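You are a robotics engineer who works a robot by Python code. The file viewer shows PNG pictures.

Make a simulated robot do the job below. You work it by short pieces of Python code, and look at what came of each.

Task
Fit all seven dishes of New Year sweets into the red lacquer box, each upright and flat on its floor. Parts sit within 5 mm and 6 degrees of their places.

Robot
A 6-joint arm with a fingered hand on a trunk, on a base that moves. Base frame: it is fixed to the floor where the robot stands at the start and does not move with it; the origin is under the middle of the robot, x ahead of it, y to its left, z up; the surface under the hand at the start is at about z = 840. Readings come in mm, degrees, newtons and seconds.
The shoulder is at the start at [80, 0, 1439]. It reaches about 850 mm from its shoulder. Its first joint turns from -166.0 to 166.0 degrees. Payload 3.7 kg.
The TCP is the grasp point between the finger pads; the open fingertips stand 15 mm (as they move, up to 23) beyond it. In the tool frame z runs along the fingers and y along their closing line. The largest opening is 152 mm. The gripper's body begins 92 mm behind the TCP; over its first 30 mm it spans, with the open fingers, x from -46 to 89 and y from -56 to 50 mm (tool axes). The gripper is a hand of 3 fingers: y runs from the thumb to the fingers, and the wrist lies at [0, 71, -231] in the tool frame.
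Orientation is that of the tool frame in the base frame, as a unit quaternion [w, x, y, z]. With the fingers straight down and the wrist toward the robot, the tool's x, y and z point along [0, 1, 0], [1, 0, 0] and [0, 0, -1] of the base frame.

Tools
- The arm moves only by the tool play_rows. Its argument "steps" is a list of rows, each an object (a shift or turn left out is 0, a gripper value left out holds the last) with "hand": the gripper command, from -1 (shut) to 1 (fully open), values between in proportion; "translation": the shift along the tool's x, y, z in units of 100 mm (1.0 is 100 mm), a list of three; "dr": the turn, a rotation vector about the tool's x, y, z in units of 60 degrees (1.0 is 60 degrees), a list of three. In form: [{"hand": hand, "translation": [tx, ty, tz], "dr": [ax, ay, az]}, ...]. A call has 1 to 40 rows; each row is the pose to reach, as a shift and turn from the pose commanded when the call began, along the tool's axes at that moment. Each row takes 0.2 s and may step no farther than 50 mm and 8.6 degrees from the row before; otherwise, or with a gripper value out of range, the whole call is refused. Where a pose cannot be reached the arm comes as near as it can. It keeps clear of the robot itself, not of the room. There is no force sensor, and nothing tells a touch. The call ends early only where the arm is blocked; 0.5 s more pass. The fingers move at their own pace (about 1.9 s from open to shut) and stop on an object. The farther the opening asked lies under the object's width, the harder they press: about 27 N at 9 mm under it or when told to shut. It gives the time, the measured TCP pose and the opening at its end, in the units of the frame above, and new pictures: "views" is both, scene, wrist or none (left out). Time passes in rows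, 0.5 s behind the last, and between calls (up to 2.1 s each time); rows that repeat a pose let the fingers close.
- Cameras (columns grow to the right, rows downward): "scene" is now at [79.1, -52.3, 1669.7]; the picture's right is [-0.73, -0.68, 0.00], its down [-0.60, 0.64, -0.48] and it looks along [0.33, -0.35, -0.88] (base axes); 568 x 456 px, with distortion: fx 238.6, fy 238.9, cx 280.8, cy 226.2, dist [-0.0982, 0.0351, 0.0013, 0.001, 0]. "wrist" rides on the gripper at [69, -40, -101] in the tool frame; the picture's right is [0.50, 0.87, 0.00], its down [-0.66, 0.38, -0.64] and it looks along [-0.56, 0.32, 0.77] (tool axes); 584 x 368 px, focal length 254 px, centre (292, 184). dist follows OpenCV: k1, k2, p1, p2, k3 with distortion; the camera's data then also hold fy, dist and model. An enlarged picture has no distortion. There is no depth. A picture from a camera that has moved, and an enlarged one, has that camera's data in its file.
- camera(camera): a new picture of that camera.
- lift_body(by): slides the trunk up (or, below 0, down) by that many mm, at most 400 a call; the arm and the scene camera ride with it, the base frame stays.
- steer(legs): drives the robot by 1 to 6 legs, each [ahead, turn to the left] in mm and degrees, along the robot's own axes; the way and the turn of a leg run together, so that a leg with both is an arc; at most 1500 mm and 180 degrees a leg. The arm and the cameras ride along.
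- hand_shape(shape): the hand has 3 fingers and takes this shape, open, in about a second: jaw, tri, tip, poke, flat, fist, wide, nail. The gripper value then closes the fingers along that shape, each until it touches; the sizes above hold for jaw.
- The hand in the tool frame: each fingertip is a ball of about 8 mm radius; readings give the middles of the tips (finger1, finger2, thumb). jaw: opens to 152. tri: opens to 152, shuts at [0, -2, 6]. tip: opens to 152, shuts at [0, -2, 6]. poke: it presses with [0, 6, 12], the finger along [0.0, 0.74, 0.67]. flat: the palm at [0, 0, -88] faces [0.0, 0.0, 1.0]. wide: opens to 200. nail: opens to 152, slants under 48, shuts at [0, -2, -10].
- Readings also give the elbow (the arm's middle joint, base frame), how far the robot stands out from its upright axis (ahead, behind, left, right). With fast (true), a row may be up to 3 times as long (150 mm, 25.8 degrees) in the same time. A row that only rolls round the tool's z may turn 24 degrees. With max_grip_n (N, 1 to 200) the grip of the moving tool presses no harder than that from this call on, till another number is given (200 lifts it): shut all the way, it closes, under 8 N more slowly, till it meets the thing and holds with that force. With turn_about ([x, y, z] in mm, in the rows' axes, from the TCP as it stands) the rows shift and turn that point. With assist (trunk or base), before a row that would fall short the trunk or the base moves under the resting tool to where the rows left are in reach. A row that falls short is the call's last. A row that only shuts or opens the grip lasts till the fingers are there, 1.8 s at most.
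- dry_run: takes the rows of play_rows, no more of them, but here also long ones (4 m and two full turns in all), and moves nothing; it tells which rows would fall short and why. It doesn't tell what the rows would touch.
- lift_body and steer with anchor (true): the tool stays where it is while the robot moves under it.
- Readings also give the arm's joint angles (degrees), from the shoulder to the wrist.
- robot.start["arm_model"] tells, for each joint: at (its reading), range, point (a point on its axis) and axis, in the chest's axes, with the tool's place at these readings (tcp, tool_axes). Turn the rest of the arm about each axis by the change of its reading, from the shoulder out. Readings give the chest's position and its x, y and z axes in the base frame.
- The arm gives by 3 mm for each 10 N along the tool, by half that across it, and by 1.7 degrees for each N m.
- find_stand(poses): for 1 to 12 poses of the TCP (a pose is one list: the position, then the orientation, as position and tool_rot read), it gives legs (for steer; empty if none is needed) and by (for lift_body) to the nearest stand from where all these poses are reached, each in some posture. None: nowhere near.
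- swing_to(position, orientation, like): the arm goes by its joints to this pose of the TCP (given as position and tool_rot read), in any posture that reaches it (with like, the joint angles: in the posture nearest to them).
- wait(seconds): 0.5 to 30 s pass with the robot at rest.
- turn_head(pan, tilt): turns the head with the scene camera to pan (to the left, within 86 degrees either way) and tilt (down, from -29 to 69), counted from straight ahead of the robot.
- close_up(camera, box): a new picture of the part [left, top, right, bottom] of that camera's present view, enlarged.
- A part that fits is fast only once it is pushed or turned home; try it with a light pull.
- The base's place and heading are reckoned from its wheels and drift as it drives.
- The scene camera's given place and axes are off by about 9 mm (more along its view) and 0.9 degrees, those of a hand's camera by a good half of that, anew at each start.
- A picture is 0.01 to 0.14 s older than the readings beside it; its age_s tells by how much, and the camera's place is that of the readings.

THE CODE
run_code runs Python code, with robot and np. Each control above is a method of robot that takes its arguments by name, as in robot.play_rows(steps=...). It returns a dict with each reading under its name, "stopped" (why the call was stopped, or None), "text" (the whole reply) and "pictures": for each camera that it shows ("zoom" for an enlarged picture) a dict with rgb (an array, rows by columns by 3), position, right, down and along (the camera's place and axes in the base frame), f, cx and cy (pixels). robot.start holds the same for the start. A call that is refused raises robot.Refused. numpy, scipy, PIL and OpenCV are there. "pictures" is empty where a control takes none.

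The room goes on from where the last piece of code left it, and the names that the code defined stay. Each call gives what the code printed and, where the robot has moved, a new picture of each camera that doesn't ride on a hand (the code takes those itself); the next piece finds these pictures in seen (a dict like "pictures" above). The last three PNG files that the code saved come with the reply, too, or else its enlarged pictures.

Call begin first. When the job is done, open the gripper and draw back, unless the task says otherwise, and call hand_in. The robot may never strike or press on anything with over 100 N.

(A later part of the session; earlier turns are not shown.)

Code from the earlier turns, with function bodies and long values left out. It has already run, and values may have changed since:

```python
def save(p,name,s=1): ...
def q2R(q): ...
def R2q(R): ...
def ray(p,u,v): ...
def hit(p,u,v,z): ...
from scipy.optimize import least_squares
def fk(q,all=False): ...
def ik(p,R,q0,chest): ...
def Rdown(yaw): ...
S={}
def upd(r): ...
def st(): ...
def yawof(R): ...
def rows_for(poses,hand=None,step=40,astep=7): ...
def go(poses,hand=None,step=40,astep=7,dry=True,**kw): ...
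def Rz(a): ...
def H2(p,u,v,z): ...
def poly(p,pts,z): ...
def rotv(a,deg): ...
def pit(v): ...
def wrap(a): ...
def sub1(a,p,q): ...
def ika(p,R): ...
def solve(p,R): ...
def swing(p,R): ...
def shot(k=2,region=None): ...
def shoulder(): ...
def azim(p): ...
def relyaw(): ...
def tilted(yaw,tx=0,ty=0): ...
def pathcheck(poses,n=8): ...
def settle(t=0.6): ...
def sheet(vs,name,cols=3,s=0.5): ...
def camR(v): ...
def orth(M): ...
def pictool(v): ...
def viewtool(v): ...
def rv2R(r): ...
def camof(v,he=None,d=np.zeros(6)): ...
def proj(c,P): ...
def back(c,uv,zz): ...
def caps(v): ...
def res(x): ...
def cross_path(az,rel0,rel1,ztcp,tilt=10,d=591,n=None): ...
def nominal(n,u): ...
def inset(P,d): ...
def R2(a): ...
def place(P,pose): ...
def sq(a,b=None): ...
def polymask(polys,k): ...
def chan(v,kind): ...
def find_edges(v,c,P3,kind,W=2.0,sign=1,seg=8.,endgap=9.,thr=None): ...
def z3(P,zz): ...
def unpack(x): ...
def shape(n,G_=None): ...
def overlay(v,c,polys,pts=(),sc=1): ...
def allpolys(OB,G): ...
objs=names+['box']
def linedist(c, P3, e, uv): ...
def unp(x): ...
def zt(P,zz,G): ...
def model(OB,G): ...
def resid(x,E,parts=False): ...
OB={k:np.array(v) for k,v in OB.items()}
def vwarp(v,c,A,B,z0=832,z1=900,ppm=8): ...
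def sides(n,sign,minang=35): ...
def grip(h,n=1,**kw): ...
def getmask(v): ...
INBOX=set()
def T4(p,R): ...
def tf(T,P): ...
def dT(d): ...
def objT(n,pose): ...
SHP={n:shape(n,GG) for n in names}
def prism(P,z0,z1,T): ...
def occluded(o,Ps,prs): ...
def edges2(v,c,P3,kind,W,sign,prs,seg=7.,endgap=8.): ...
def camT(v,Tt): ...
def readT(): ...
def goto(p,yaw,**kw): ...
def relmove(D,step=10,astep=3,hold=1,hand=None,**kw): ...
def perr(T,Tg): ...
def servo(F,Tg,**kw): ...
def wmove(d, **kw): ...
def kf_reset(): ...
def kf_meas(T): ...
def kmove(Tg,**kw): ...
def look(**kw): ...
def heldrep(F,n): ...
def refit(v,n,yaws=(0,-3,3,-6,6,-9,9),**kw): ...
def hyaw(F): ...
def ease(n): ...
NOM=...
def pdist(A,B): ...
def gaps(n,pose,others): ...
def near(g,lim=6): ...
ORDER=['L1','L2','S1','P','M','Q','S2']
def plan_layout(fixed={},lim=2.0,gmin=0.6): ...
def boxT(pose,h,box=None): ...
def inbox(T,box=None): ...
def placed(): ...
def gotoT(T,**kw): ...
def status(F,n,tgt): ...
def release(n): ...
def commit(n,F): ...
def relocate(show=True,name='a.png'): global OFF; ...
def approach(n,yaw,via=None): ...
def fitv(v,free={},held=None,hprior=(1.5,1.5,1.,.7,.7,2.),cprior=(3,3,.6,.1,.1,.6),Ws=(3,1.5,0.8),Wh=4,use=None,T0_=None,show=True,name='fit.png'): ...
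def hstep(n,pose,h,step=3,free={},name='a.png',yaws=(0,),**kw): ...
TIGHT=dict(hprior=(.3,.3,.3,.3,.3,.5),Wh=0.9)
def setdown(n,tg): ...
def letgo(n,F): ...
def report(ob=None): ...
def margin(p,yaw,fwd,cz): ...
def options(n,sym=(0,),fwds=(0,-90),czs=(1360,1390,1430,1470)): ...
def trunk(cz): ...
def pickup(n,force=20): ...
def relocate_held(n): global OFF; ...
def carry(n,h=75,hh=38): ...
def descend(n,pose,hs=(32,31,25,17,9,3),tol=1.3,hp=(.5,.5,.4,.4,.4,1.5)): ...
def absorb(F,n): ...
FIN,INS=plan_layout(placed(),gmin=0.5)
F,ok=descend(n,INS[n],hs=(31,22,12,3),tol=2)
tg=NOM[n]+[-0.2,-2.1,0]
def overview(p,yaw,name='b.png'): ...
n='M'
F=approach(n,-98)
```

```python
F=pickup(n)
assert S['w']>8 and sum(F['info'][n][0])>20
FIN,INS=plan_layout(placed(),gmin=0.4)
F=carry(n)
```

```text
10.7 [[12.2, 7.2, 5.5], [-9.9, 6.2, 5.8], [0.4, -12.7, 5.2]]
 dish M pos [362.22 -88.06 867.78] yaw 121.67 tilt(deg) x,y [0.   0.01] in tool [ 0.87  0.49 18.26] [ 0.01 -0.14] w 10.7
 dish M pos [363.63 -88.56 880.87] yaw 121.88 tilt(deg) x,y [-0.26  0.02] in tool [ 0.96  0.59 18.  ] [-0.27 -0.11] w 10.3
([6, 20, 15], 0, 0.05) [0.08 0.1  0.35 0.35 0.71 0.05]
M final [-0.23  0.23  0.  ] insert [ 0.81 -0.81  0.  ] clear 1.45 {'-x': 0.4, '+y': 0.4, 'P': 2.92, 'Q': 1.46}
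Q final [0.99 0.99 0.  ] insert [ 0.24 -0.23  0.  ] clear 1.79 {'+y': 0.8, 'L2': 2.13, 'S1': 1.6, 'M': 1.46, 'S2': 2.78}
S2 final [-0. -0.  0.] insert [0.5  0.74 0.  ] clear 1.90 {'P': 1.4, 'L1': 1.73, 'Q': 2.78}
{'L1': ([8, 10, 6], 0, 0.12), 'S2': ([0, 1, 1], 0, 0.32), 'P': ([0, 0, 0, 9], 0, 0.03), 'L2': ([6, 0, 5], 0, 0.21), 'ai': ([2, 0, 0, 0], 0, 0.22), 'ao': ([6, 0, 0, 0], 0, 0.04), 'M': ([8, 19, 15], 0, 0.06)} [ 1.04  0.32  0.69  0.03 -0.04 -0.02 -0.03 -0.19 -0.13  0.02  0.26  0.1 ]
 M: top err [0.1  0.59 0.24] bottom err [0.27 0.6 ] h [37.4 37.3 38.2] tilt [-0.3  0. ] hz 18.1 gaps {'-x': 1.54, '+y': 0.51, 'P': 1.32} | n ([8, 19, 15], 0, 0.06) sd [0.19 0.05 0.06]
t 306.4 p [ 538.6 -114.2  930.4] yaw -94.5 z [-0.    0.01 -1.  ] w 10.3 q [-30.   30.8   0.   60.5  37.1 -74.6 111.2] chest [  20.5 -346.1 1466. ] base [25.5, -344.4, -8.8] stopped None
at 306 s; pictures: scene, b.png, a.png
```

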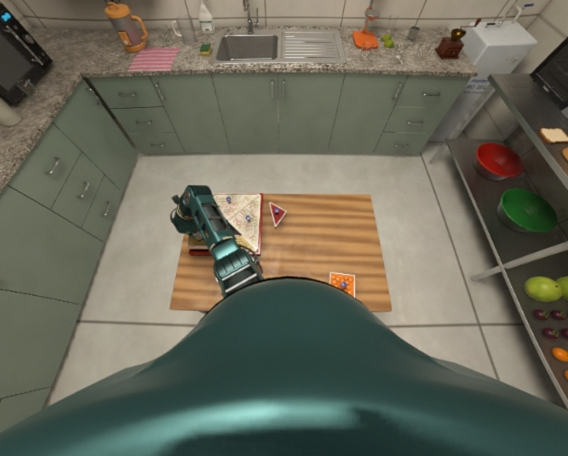

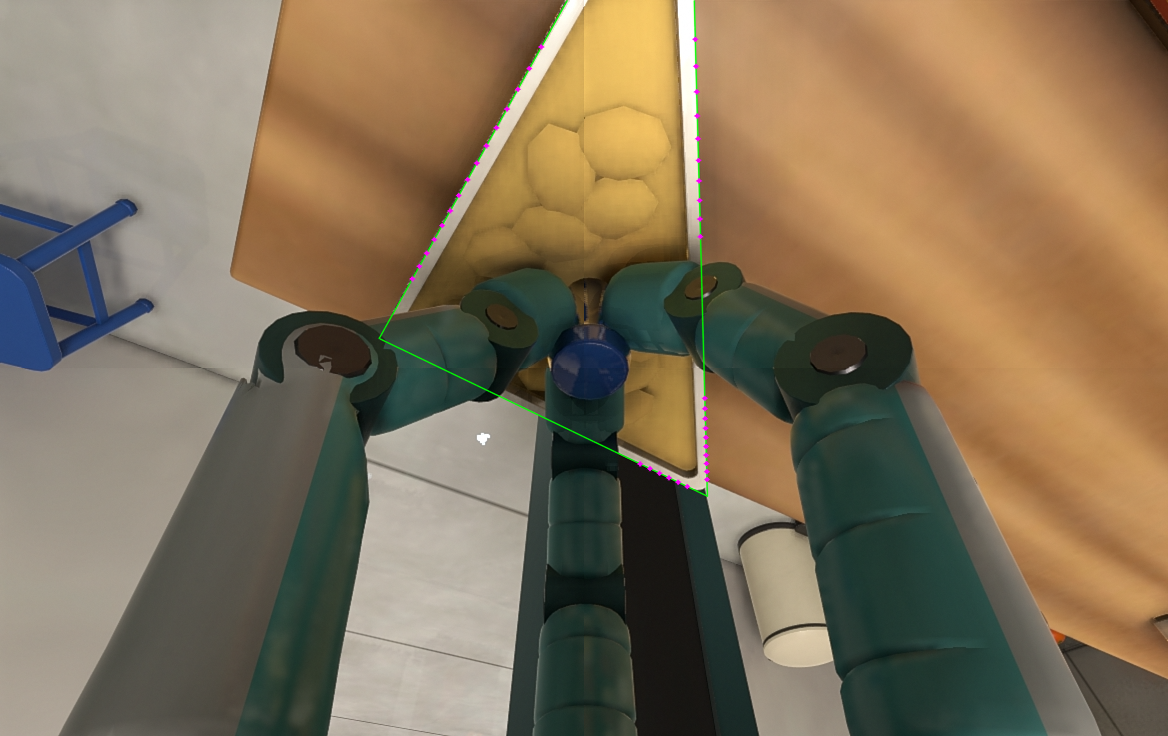

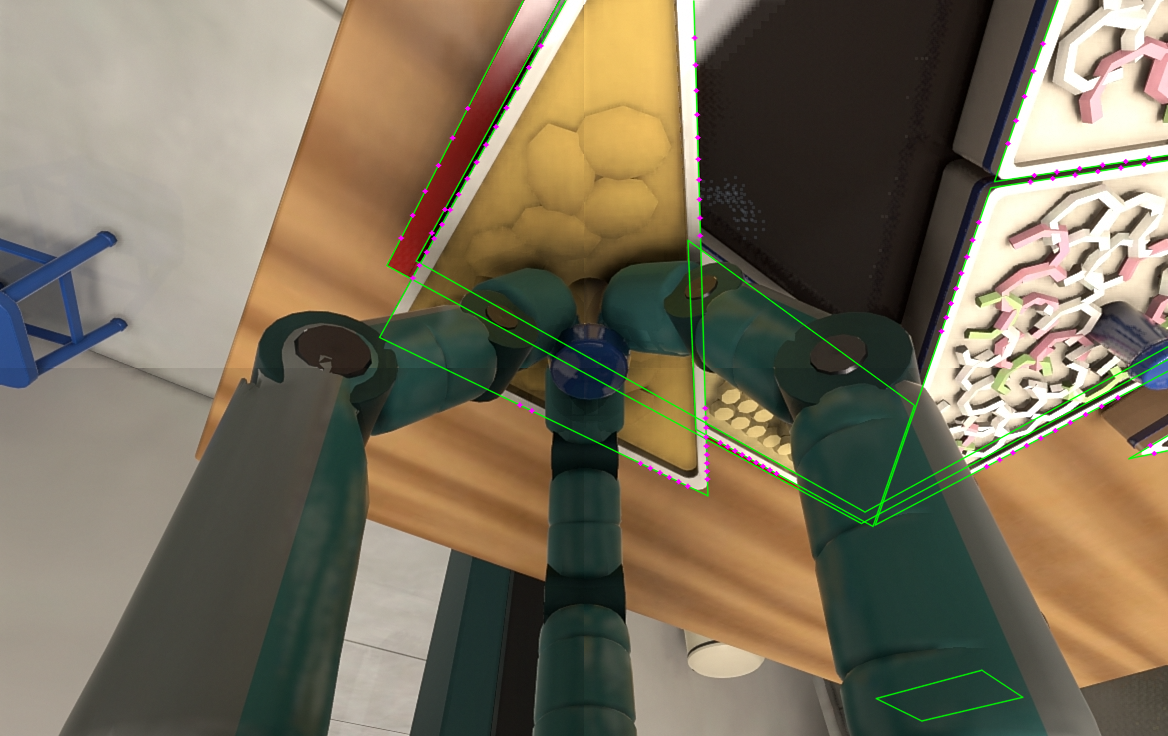

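```python
HP=dict(hprior=(.4,.4,.3,.3,.3,1.),Wh=1.0)
def seq(n,steps,tol=1.2):
    for off,h in steps:
        pose=NOM[n]+[*off,0]; F=hstep(n,pose,h,**HP)
        ok=np.abs(F['e'][:2]).max()<tol+(1 if h>30 else 0) and abs(F['e'][2])<0.8 and np.ptp(F['zs'])<2.5 and abs(F['zs'].mean()-h)<1.6
        if not ok: print('HALT at',h); return F,False
    return F,True
F,ok=seq(n,[((-0.2,0.2),31),((-0.2,0.2),24),((1.15,-1.15),22),((1.15,-1.15),15),((0.8,-0.8),8),((0.8,-0.8),2.5)])
print(F['info'])
```

```text
M: top err [-0.21  0.71  0.32] bottom err [-0.26  0.69] h [31.2 31.2 30.9] tilt [0.1 0. ] hz 18.1 gaps {'-x': -0.05, '+y': -0.71, 'P': 3.07} | n ([8, 15, 15], 0, 0.04) sd [0.21 0.06 0.07]
 M: top err [ 0.19  0.2  -0.15] bottom err [0.14 0.17] h [24.9 25.  24.7] tilt [0.1 0. ] hz 18.1 gaps {'-x': 0.37, '+y': 0.15, 'P': 2.95} | n ([8, 14, 15], 1, 0.05) sd [0.19 0.05 0.07]
 M: top err [ 0.64 -0.42 -0.18] bottom err [ 0.53 -0.46] h [22.1 22.3 21.6] tilt [0.2 0. ] hz 18.1 gaps {'-x': 2.05, '+y': 2.11, 'P': 0.33} | n ([8, 13, 15], 6, 0.06) sd [0.17 0.04 0.06]
 M: top err [-1.21 -0.08  0.15] bottom err [-1.18 -0.03] h [15.  14.8 15.2] tilt [-0.1 -0.1] hz 18.2 gaps {'-x': 0.5, '+y': 1.6, 'P': 1.55} | n ([8, 15, 15], 0, 0.06) sd [0.17 0.04 0.07]
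HALT at 15
{'L1': ([10, 9, 3], 0, 0.06), 'P': ([0, 0, 0, 9], 0, 0.04), 'L2': ([2, 0, 5], 0, 0.25), 'ai': ([1, 0, 0, 0], 0, 0.27), 'ao': ([7, 0, 0, 0], 0, 0.11), 'M': ([8, 15, 15], 0, 0.06)}
at 311 s; pictures: scene, a.png
```

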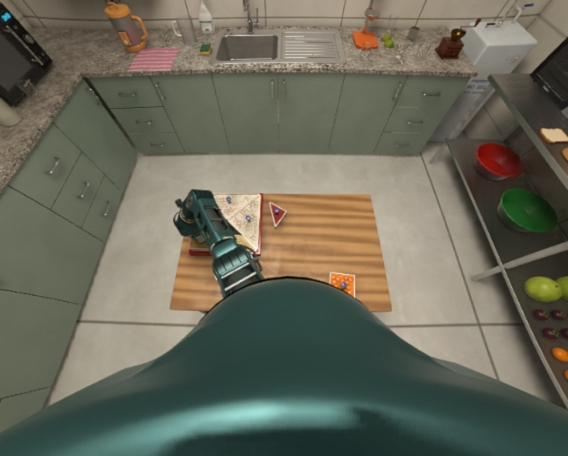

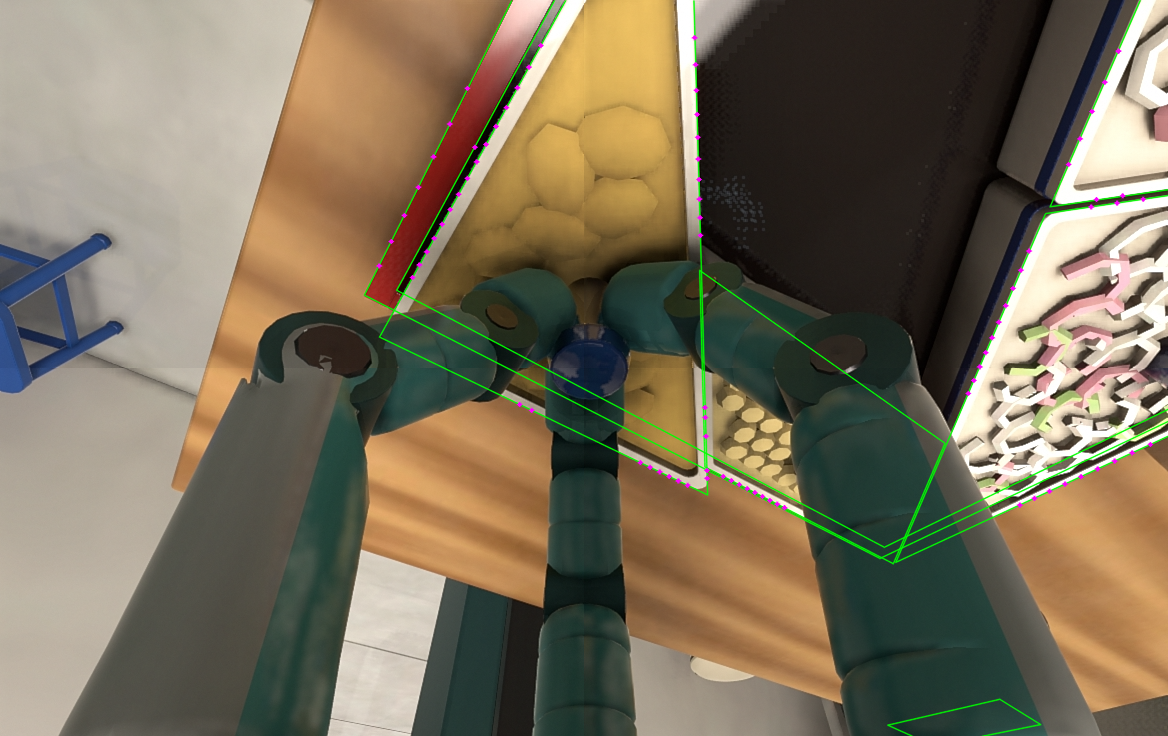

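```python
F,ok=seq(n,[((0.7,-0.7),8),((0.5,-0.5),2.5),((-0.2,0.2),1.5)],tol=1.5)
if ok:
    tg=NOM[n]+[-0.25,0.25,0]
    F=setdown(n,tg); assert abs(F['zs'].mean())<1
    F=letgo(n,F); report(F['ob'])
```

```text
M: top err [0.28 0.09 0.12] bottom err [0.37 0.18] h [7.9 7.5 8.2] tilt [-0.2 -0.1] hz 18.3 gaps {'-x': 1.62, '+y': 0.99, 'P': 1.29} | n ([8, 19, 15], 0, 0.06) sd [0.17 0.04 0.07]
 M: top err [ 0.56 -0.    0.23] bottom err [0.65 0.07] h [2.4 2.1 2.9] tilt [-0.2 -0.1] hz 18.3 gaps {'-x': 1.62, '+y': 0.74, 'P': 1.13} | n ([8, 19, 15], 0, 0.05) sd [0.15 0.03 0.06]
 M: top err [ 0.49 -0.48 -0.26] bottom err [ 0.54 -0.59] h [1.4 1.9 1.7] tilt [-0.1  0.2] hz 18.3 gaps {'-x': 0.61, '+y': 0.84, 'P': 2.14} | n ([8, 19, 15], 0, 0.04) sd [0.17 0.03 0.07]
 M: top err [ 0.48 -0.29 -0.17] bottom err [ 0.49 -0.39] h [-0.2  0.3 -0.1] tilt [0.  0.2] hz 18.2 gaps {'-x': 0.63, '+y': 0.65, 'P': 2.38} | n ([8, 19, 15], 0, 0.04) sd [0.15 0.03 0.06]
 edges {'L1': ([6, 4, 7], 0, 0.04), 'M': ([18, 20, 16], 0, 0.05), 'S2': ([0, 2, 2], 0, 0.27), 'P': ([0, 0, 7, 22], 0, 0.03), 'L2': ([7, 0, 5], 0, 0.03), 'ao': ([7, 15, 0, 0], 0, 0.02)}
 cam d [ 0.78  0.47  0.23  0.1  -0.04  0.01] sd [0.22 0.14 0.09 0.03 0.07 0.06] {'S1': array([-0., -0.,  0.]), 'M': array([-0.33,  0.44, -0.02]), 'P': array([-0.11, -0.17, -0.04]), 'L2': array([ 0.24, -0.12,  0.03]), 'L1': array([ 0.07, -0.1 ,  0.03]), 'box': array([-0.15,  0.15, -0.03])}
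L1 off [ 0.3  -0.61  0.16] {'-y': -0.37, 'P': 0.76, 'L2': 1.11}
L2 off [ 0.88 -1.01 -0.11] {'+x': -0.68, '-y': 3.17, 'S1': 1.13, 'L1': 1.11}
S1 off [2.34 0.02 0.03] {'+x': 1.99, '+y': 0.49, 'L2': 1.13}
P off [-0.11 -2.43 -0.04] {'-x': 0.46, '-y': 2.23, 'M': 3.16, 'L1': 0.76}
M off [-0.04  0.18 -0.17] {'-x': 0.35, '+y': 0.33, 'P': 3.16}
box [-0.21  0.32  0.04]
at 322 s; pictures: scene, a.png, b.png
```

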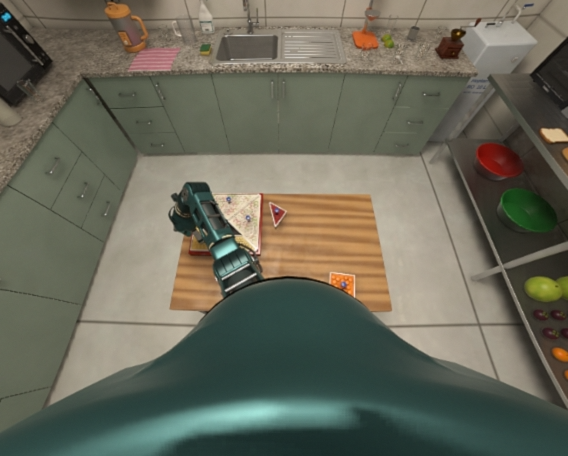

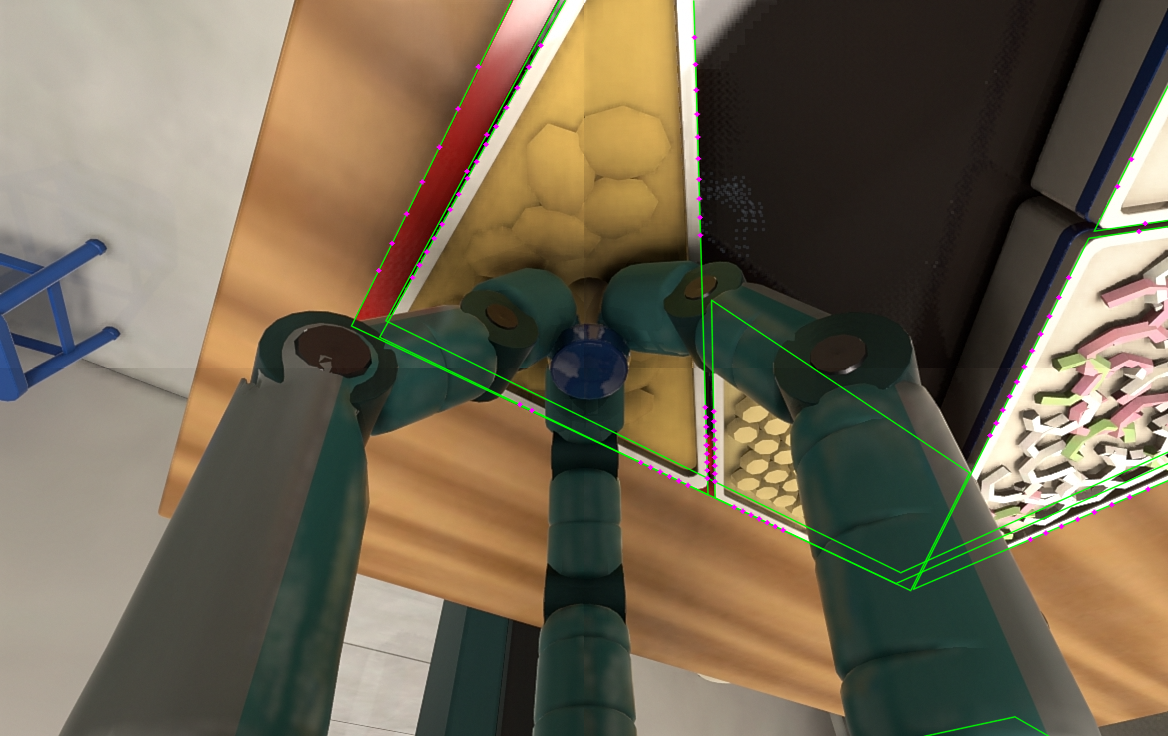

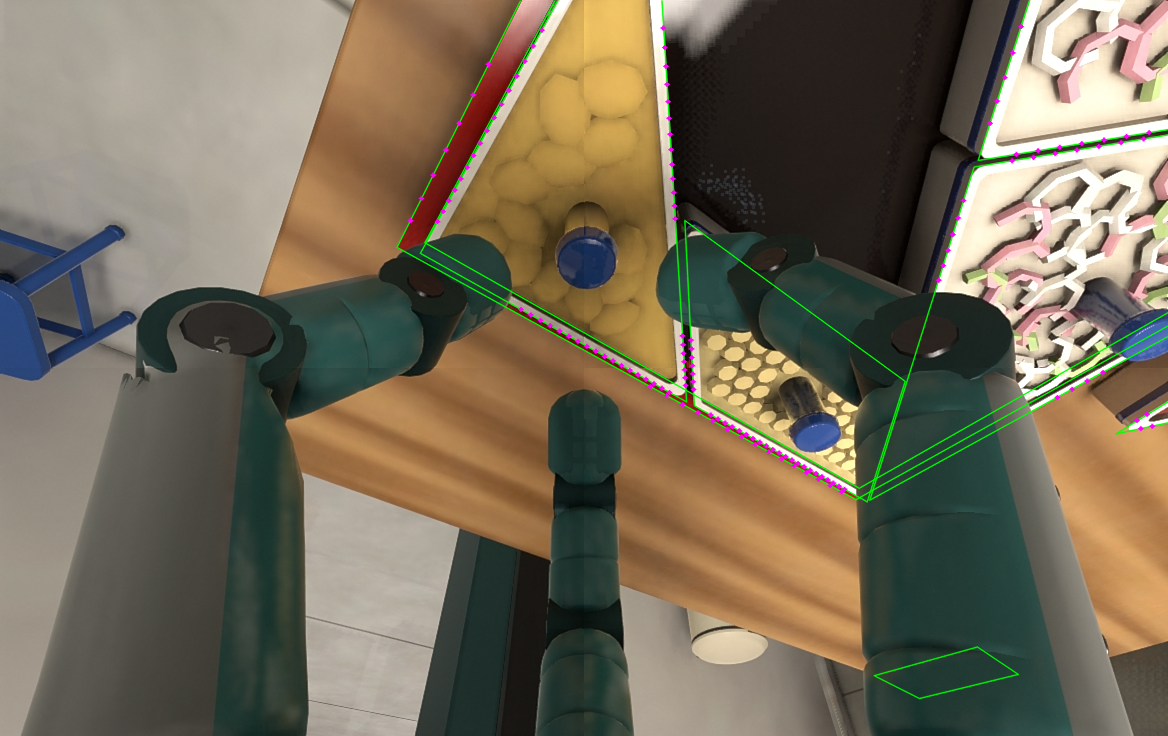

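```python
absorb(F,n)
goto([540,-114,975],-96,step=15)
def survey(poses):
    out=[]
    for p,y,tx,ty in poses:
        T=T4(p,tilted(y,tx,ty)); gotoT(T,step=25,astep=4); settle(); out.append(fitv(shot(2),free={m:(.4,.4,.2) for m in list(INBOX)},name=None,show=False,Ws=(2.5,1.2,0.8)))
    return out
def joint(Fs,tiltfree=False):
    fr=[m for m in ORDER if m in INBOX]; k=len(fr)
    def un(x):
        Ts={m:objT(m,OB[m]) for m in objs}; Ts['box']=objT('box',OB['box']+x[:3])
        for i,m in enumerate(fr):
            d=x[3+6*i:9+6*i]; T=objT(m,OB[m]+d[:3]); T[2,3]+=d[3]; T[:3,:3]=rv2R([d[4],d[5],0])@T[:3,:3]; Ts[m]=T
        return Ts,x[3+6*k:].reshape(-1,6)
    sig=np.r_[[1,1,.5],np.tile([2,2,1,1.5]+([1.5,1.5] if tiltfree else [.01,.01]),k),np.tile([2,2,.6,.1,.1,.4],len(Fs))]
    def rs(x):
        Ts,D=un(x); r=[]
        M={a:tf(Ts['box' if a in('ai','ao') else a],z3(SHP[a],0)) for a in SHP}
        for F,d in zip(Fs,D):
            c=camT(F['v'],T4(F['T'][:3,3]+d[:3],rv2R(d[3:])@F['T'][:3,:3]))
            r+=[linedist(c,M[a],e,uv)/0.35 for a,(e,uv) in F['E'].items()]
        rr=np.concatenate(r); return np.r_[np.sign(rr)*np.sqrt(1.5**2*np.log1p((rr/1.5)**2)),x/sig]
    so=least_squares(rs,np.zeros(len(sig)),x_scale=sig,max_nfev=25); x=so.x; sd=np.sqrt(np.diag(np.linalg.inv(so.jac.T@so.jac)))
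    ob={m:OB[m].copy() for m in objs}; ob['box']=OB['box']+x[:3]
    for i,m in enumerate(fr): ob[m]=OB[m]+x[3+6*i:6+6*i]; print(m,'dz,tilt',x[6+6*i:9+6*i],'sd',sd[3+6*i:9+6*i])
    report(ob); return ob
Fs=survey([((600,-150,975),-110,0,0),((660,-200,990),-135,0,0),((640,-260,1000),-105,0,0),((600,-250,985),-145,0,0),((590,-220,1030),-120,14,18)])
ob=joint(Fs); sheet([f['im'] for f in Fs[1:]],'sheet.png',2,0.75)
```

```text
L1 dz,tilt [ 0.17 -0.   -0.01] sd [0.07 0.05 0.03 0.06 0.01 0.01]
L2 dz,tilt [0.31 0.   0.  ] sd [0.1  0.07 0.03 0.1  0.01 0.01]
S1 dz,tilt [-0.1 -0.   0. ] sd [0.14 0.09 0.04 0.12 0.01 0.01]
P dz,tilt [ 0.25 -0.    0.  ] sd [0.11 0.07 0.03 0.09 0.01 0.01]
M dz,tilt [-0.1  0.  -0. ] sd [0.15 0.07 0.03 0.1  0.01 0.01]
L1 off [ 0.18 -0.23  0.22] {'-y': -0.12, 'P': 0.72, 'L2': 0.99}
L2 off [ 0.81 -0.65 -0.12] {'+x': -0.62, '-y': 3.53, 'S1': 1.09, 'L1': 0.99}
S1 off [2.2  0.27 0.04] {'+x': 2.14, '+y': 0.23, 'L2': 1.09}
P off [ 0.06 -1.85 -0.01] {'-x': 0.68, '-y': 2.79, 'M': 3.14, 'L1': 0.72}
M off [-0.13  0.52 -0.23] {'-x': 0.18, '+y': -0.05, 'P': 3.14}
box [ 0.19  0.02 -0.04]
at 336 s; pictures: scene, sheet.png
```

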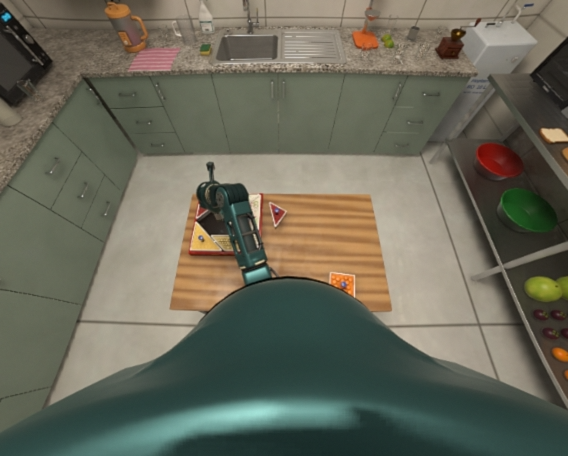

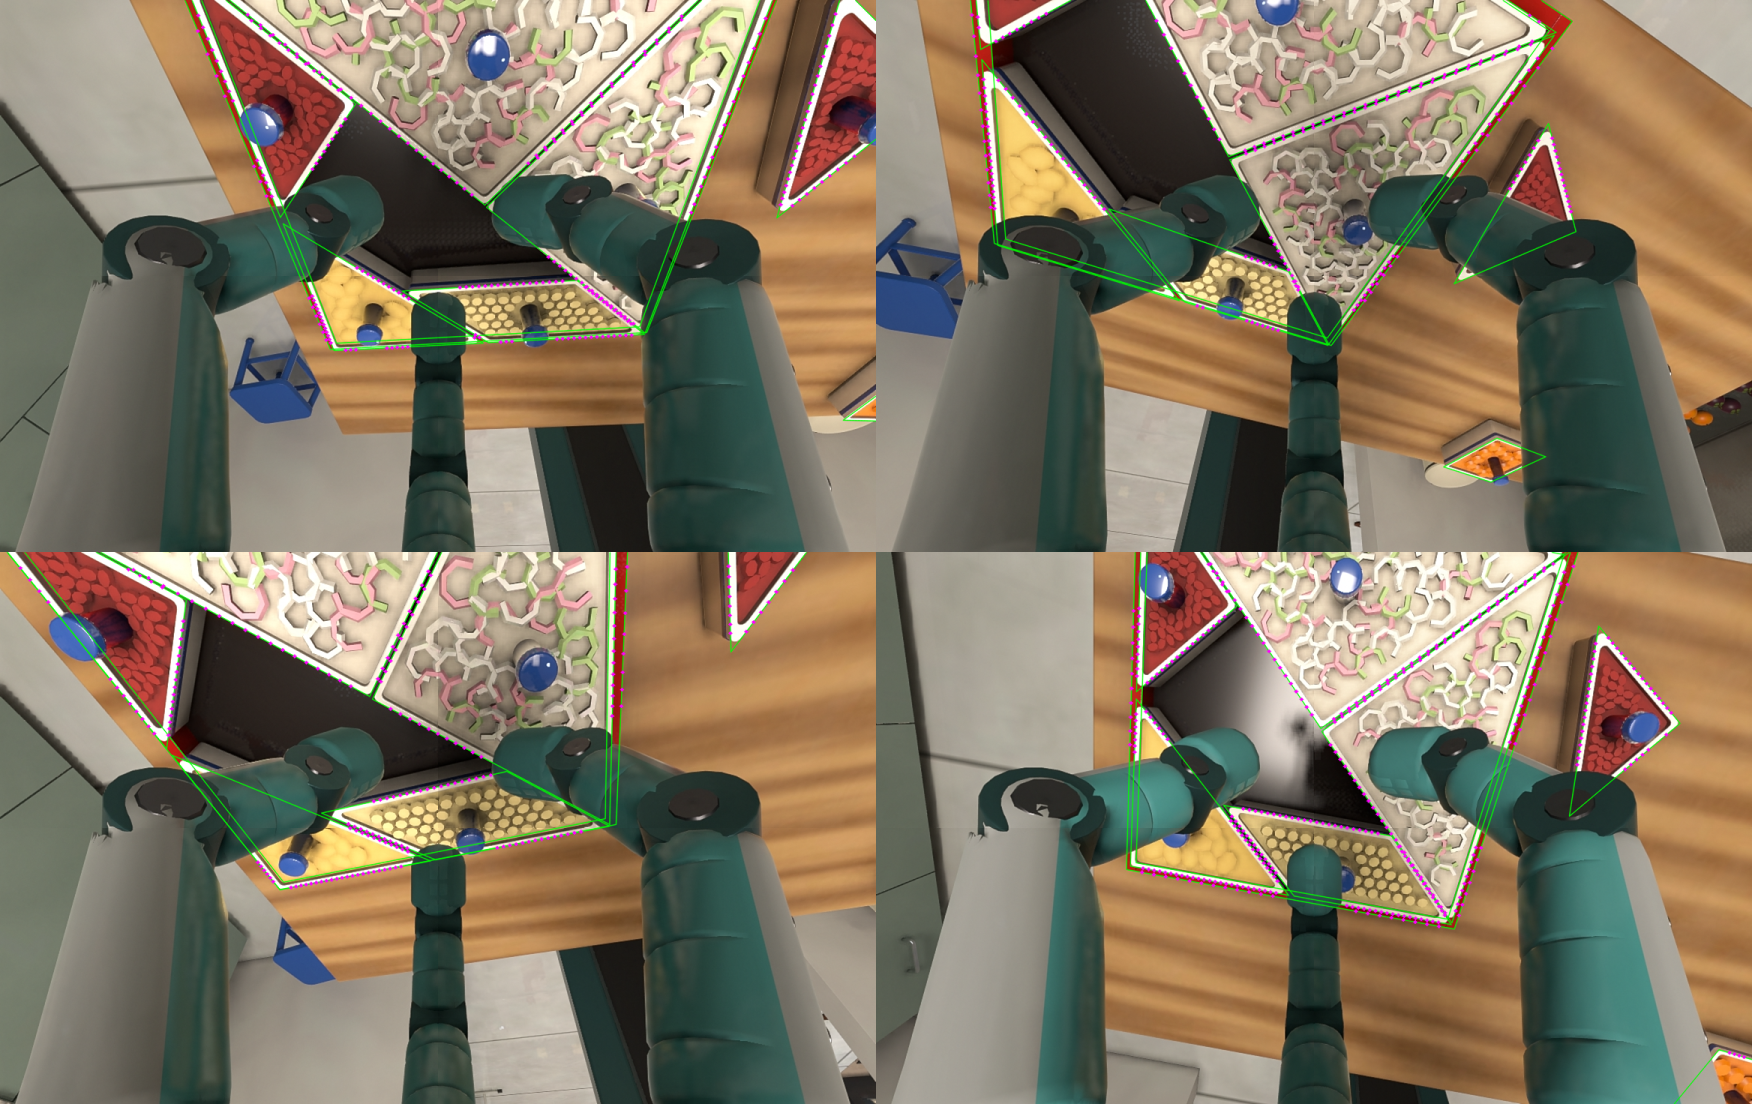

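```python
for m in ob: OB[m]=ob[m]
FIN,INS=plan_layout(placed(),gmin=0.5,lim=2.3)
goto([520,-380,1020],-140,step=25); trunk(1432); goto([400,-540,975],-170,step=25)
n='Q'; F=approach(n,-184); st()
```

```text
Q final [1.02 1.02 0.  ] insert [ 0.37 -0.37  0.  ] clear 1.76 {'+y': 0.76, 'S1': 1.6, 'M': 1.25, 'L2': 2.28, 'S2': 2.82}
S2 final [-0. -0.  0.] insert [0.63 0.87 0.  ] clear 1.76 {'P': 1.13, 'L1': 1.6, 'Q': 2.82}
{'P': ([3, 0, 0, 1], 0, 0.4), 'Q': ([8, 9, 13, 14], 1, 0.23)} [ 0.76 -0.48  0.43  0.29 -0.21  0.21]
905 [-0.49  0.76  0.09 -0.44  0.22 -0.54]
893 [-0.53 -0.55 -0.2  -0.   -0.15 -0.09]
887.7 [-0.44  0.79 -0.32 -0.03 -0.13 -0.12]
again [-0.04  0.02  0.1   0.   -0.12 -0.09]
{'Q': ([6, 9, 9, 10], 0, 0.06), 'ai': ([0, 10, 0, 0], 0, 0.14), 'ao': ([0, 10, 0, 0], 0, 0.16)}
t 348.8 p [ 282.9 -600.1  886.7] yaw 175.9 z [ 0. -0. -1.] w 43.1 q [ 56.3  -5.9   0.  109.5  34.5 -82.6 121.3] chest [  20.4 -345.5 1433.2] base [25.5, -344.4, -8.8] stopped None
at 349 s; pictures: scene, fit.png
```

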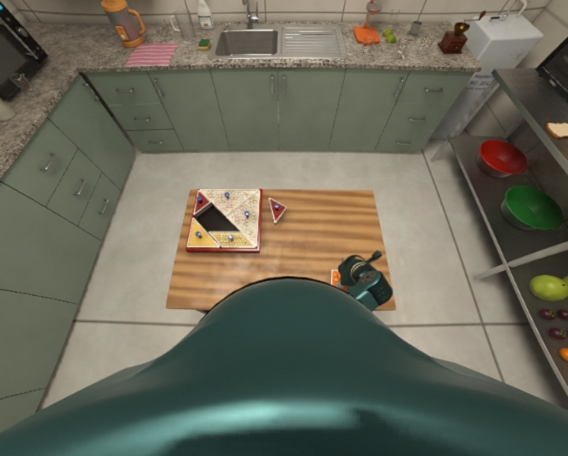

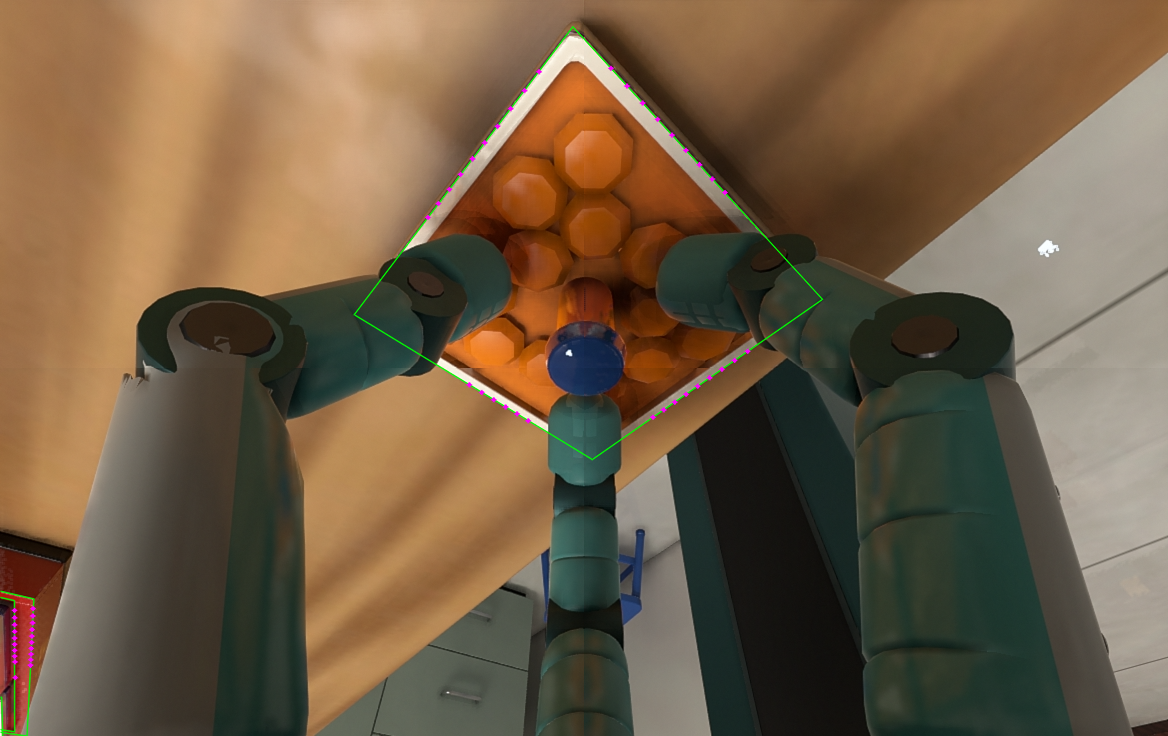

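```python
F=pickup(n)
assert S['w']>8 and sum(F['info'][n][0])>15
INS[n]=NOM[n]+[0.37-1.0,-0.37-1.0,0]; print(near(gaps(n,INS[n],placed()),9))
F=carry(n)
```

```text
11.4 [[12.0, 6.4, 6.0], [-10.8, 6.2, 5.8], [-0.4, -13.2, 5.6]]
 dish Q pos [ 282.86 -601.01  868.38] yaw -16.69 tilt(deg) x,y [-0.34  0.09] in tool [ 0.46 -0.13 18.95] [-0.07  0.14] w 11.4
 dish Q pos [ 284.6  -600.3   880.93] yaw -16.48 tilt(deg) x,y [-0.83  1.03] in tool [ 0.67 -0.14 18.56] [-0.73  0.8 ] w 12.0
([3, 5, 14, 15], 0, 0.08) [0.04 0.06 0.35 0.29 0.31 0.04]
{'+y': 3.15, 'S1': 4.46, 'M': 1.77, 'P': 5.07, 'L2': 1.76, 'L1': 2.67}
{'L1': ([4, 15, 11], 0, 0.05), 'M': ([11, 10, 8], 0, 0.11), 'S1': ([0, 8, 16], 0, 0.31), 'P': ([0, 0, 10, 4], 0, 0.11), 'L2': ([11, 0, 12], 0, 0.07), 'ao': ([10, 0, 0, 0], 0, 0.14), 'Q': ([3, 5, 12, 15], 1, 0.12)} [ 1.37  0.45 -0.49  0.04  0.03 -0.01  0.19 -0.32 -0.14 -0.02  0.1  -0.02]
 Q: top err [ 1.36 -0.5   0.13] bottom err [ 1.35 -0.47] h [38.9 38.9 38.8 38.9] tilt [ 0.  -0.1] hz 18.7 gaps {'+y': 3.63, 'S1': 3.8, 'M': 2.97, 'P': 5.6, 'L2': 0.37, 'L1': 2.26} | n ([3, 5, 12, 15], 1, 0.12) sd [0.03 0.04 0.01]
t 362.7 p [ 621.5 -152.6  933.5] yaw -132.3 z [-0.02  0.   -1.  ] w 11.6 q [-26.2  38.4   0.   54.3  22.2 -59.6 144.7] chest [  20.6 -346.4 1434.2] base [25.5, -344.4, -8.8] stopped None
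at 363 s; pictures: scene, b.png, a.png
```

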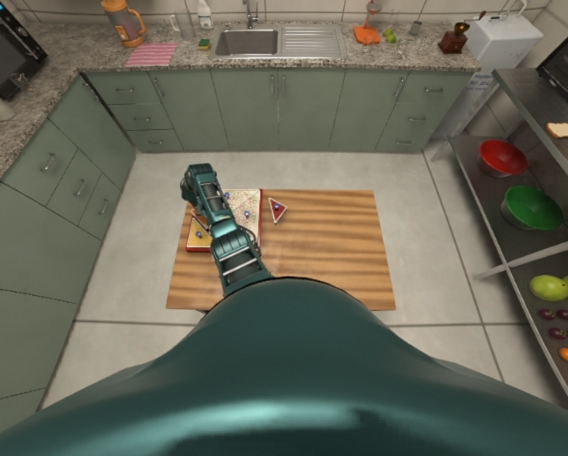

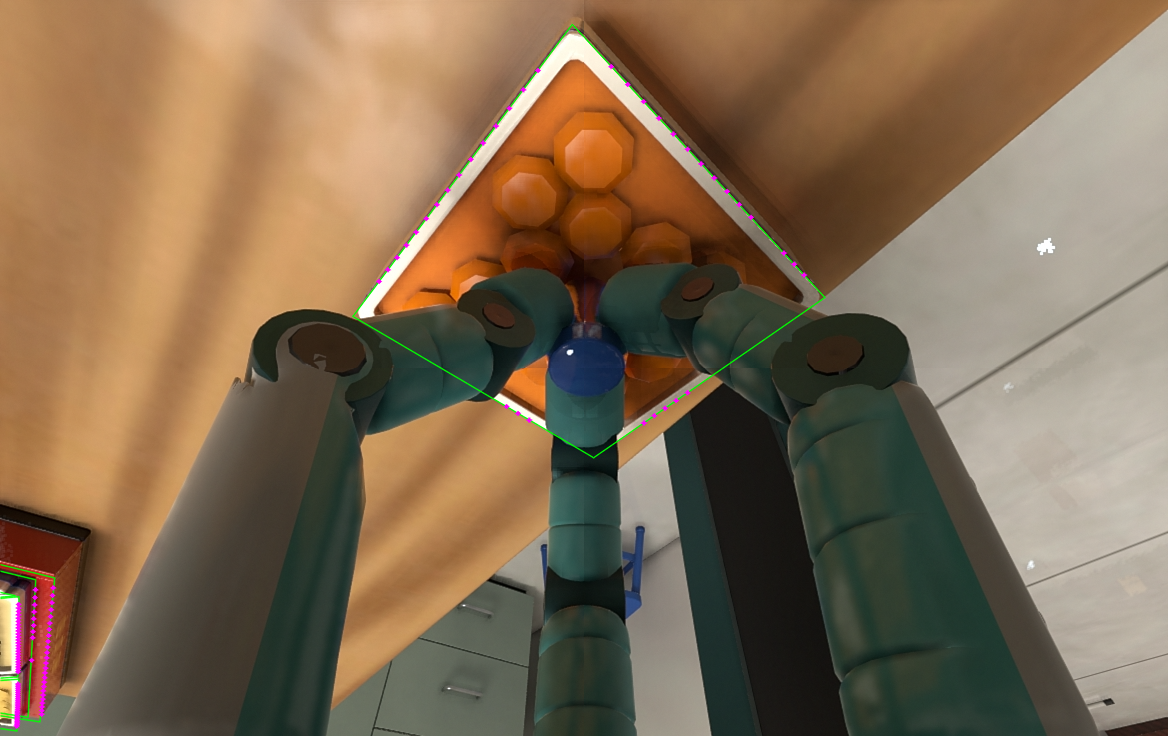

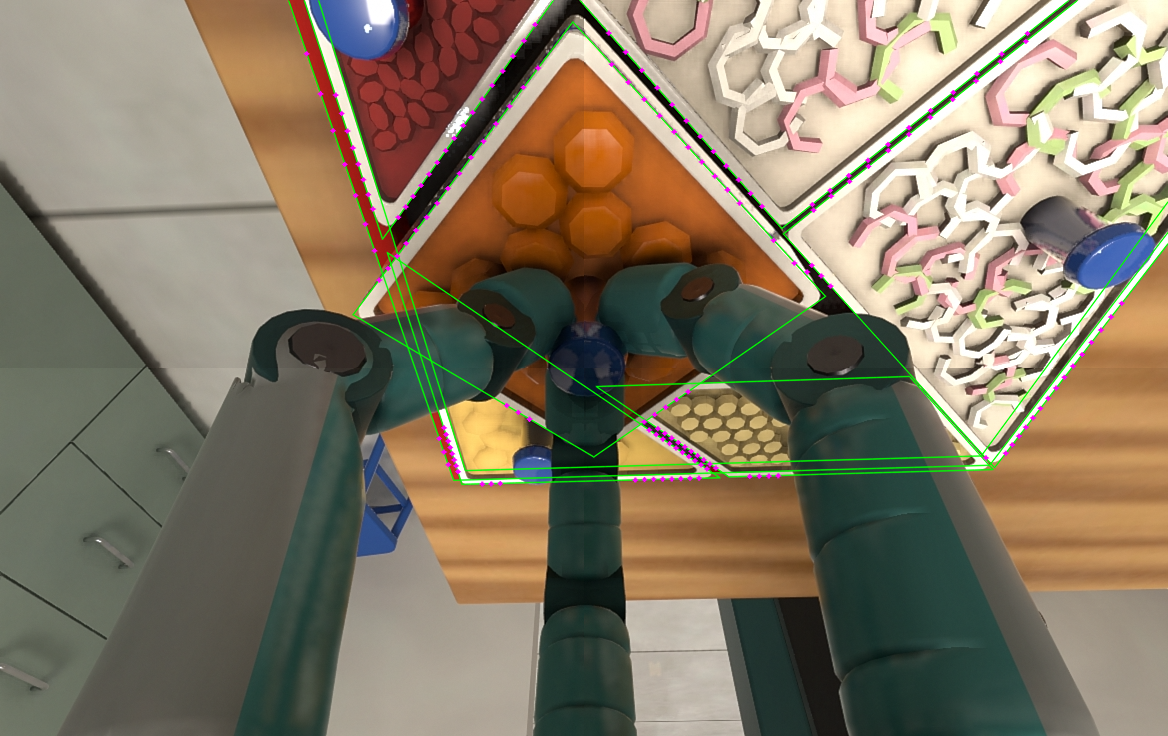

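```python
o=(INS[n]-NOM[n])[:2]
F,ok=seq(n,[(o,32),(o,30.5)],tol=0.9)
if ok and np.abs(F['e'][:2]).max()<1.0:
    F,ok=seq(n,[(o,24),(o,15),(o,7),(o,2.5)],tol=1.5)
print(F['info'])
```

```text
Q: top err [-0.21 -0.13 -0.02] bottom err [-0.31  0.2 ] h [32.3 31.8 30.8 31.3] tilt [ 0.1 -0.7] hz 18.4 gaps {'+y': 2.96, 'S1': 4.53, 'M': 1.43, 'P': 5.0, 'L2': 2.14, 'L1': 2.9} | n ([3, 4, 11, 15], 4, 0.16) sd [0.03 0.03 0.01]
 Q: top err [ 0.33  0.07 -0.11] bottom err [0.45 0.15] h [30.  29.6 29.7 30.1] tilt [-0.3 -0.1] hz 18.5 gaps {'+y': 3.01, 'S1': 3.96, 'M': 2.06, 'P': 5.58, 'L2': 1.63, 'L1': 2.8} | n ([3, 4, 11, 14], 4, 0.16) sd [0.03 0.03 0.01]
 Q: top err [-0.16  0.59 -0.09] bottom err [-0.02  0.54] h [23.8 23.6 24.  24.2] tilt [-0.3  0.1] hz 18.6 gaps {'+y': 2.62, 'S1': 4.03, 'M': 1.44, 'P': 5.5, 'L2': 2.22, 'L1': 3.22} | n ([3, 4, 7, 16], 10, 0.15) sd [0.03 0.03 0.01]
 Q: top err [-0.63  0.67  0.06] bottom err [-0.54  0.23] h [12.9 13.7 14.9 14.1] tilt [-0.   0.9] hz 18.9 gaps {'+y': 2.92, 'S1': 4.7, 'M': 1.18, 'P': 4.81, 'L2': 2.26, 'L1': 2.95} | n ([3, 5, 16, 15], 0, 0.12) sd [0.02 0.03 0.01]
 Q: top err [0.1  0.19 0.03] bottom err [ 0.25 -0.14] h [6.2 6.6 7.7 7.3] tilt [-0.2  0.7] hz 18.9 gaps {'+y': 3.3, 'S1': 4.41, 'M': 2.02, 'P': 5.12, 'L2': 1.46, 'L1': 2.52} | n ([3, 5, 16, 15], 0, 0.04) sd [0.02 0.02 0.01]
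 Q: top err [-0.28 -0.45  0.09] bottom err [-0.3  -0.45] h [2.6 2.7 2.6 2.5] tilt [0.1 0. ] hz 18.8 gaps {'+y': 3.61, 'S1': 4.99, 'M': 1.81, 'P': 4.47, 'L2': 1.59, 'L1': 2.24} | n ([0, 5, 16, 15], 0, 0.03) sd [0.02 0.02 0.01]
{'L1': ([8, 9, 10], 0, 0.09), 'M': ([10, 12, 15], 0, 0.07), 'S1': ([0, 8, 16], 0, 0.28), 'P': ([9, 11, 14, 3], 0, 0.24), 'L2': ([10, 0, 12], 0, 0.06), 'ao': ([11, 0, 0, 0], 0, 0.05), 'Q': ([0, 5, 16, 15], 0, 0.03)}
at 370 s; pictures: scene, a.png
```

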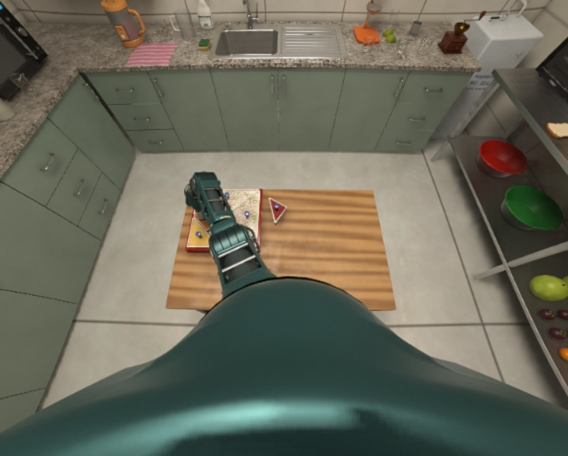

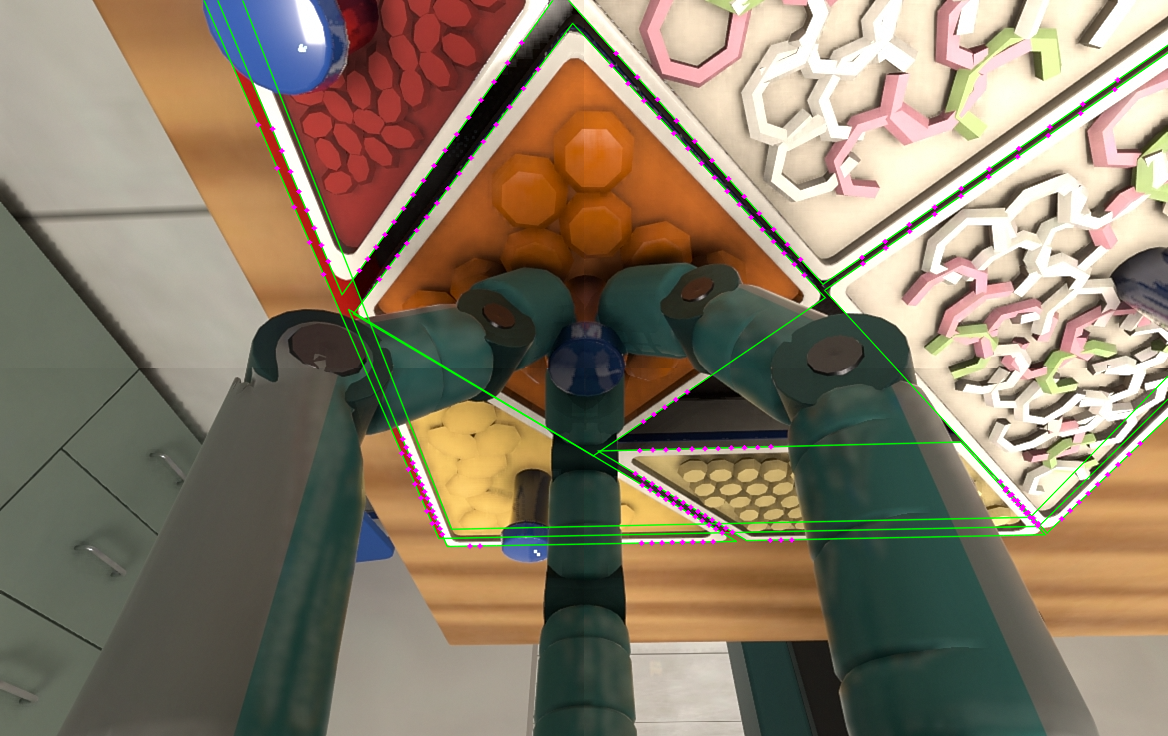

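```python
tg=NOM[n]+[1.8,1.1,0]; print(near(gaps(n,tg,placed())))
F=hstep(n,tg,1.6,step=1.5,**TIGHT)
assert np.abs(F['e'][:2]).max()<1.2
F=setdown(n,tg); assert abs(F['zs'].mean())<1
F=letgo(n,F); report(F['ob'])
```

```text
{'+y': 0.68, 'S1': 0.99, 'M': 1.74, 'L2': 1.79, 'L1': 5.33}
 Q: top err [-0.11 -0.09  0.06] bottom err [-0.12 -0.14] h [1.1 1.3 1.3 1.2] tilt [0.  0.1] hz 18.8 gaps {'+y': 0.83, 'S1': 1.2, 'M': 1.72, 'L2': 1.73, 'L1': 5.18} | n ([3, 5, 16, 15], 0, 0.03) sd [0.02 0.02 0.01]
 Q: top err [-0.1   0.1   0.11] bottom err [-0.07  0.09] h [-0.  -0.   0.   0.1] tilt [-0.1  0. ] hz 18.8 gaps {'+y': 0.59, 'S1': 0.96, 'M': 1.55, 'L2': 1.83, 'L1': 5.43} | n ([3, 5, 16, 15], 0, 0.03) sd [0.02 0.02 0.01]
 edges {'L1': ([0, 8, 11], 0, 0.01), 'M': ([12, 24, 12], 0, 0.04), 'S1': ([0, 9, 16], 0, 0.04), 'P': ([0, 13, 16, 5], 0, 0.02), 'Q': ([7, 7, 16, 16], 0, 0.04), 'L2': ([11, 0, 12], 0, 0.02), 'ao': ([11, 0, 0, 0], 0, 0.05)}
 cam d [ 1.05  0.45 -0.19  0.01 -0.01 -0.05] sd [0.11 0.12 0.09 0.04 0.05 0.04] {'Q': array([0.07, 0.01, 0.01]), 'S1': array([ 0.13, -0.1 ,  0.04]), 'M': array([-0.01,  0.  ,  0.06]), 'P': array([-0.08,  0.04,  0.01]), 'L2': array([-0.07, -0.01, -0.  ]), 'L1': array([ 0.01,  0.04, -0.01]), 'box': array([0.  , 0.03, 0.02])}
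L1 off [ 0.15 -0.21  0.19] {'-y': -0.03, 'P': 0.77, 'L2': 0.91}
L2 off [ 0.74 -0.73 -0.14] {'+x': -0.61, '-y': 3.43, 'Q': 1.78, 'S1': 0.88, 'L1': 0.91}
S1 off [2.39 0.13 0.06] {'+x': 1.95, '+y': 0.35, 'Q': 0.97, 'L2': 0.88}
P off [-0.04 -1.81 -0.02] {'-x': 0.57, '-y': 2.83, 'M': 3.03, 'L1': 0.77}
M off [-0.1   0.52 -0.19] {'-x': 0.26, '+y': -0.03, 'Q': 1.65, 'P': 3.03}
Q off [1.79 1.2  0.1 ] {'+y': 0.59, 'S1': 0.97, 'M': 1.65, 'L2': 1.78}
box [ 0.19  0.05 -0.02]
at 378 s; pictures: scene, a.png, b.png
```

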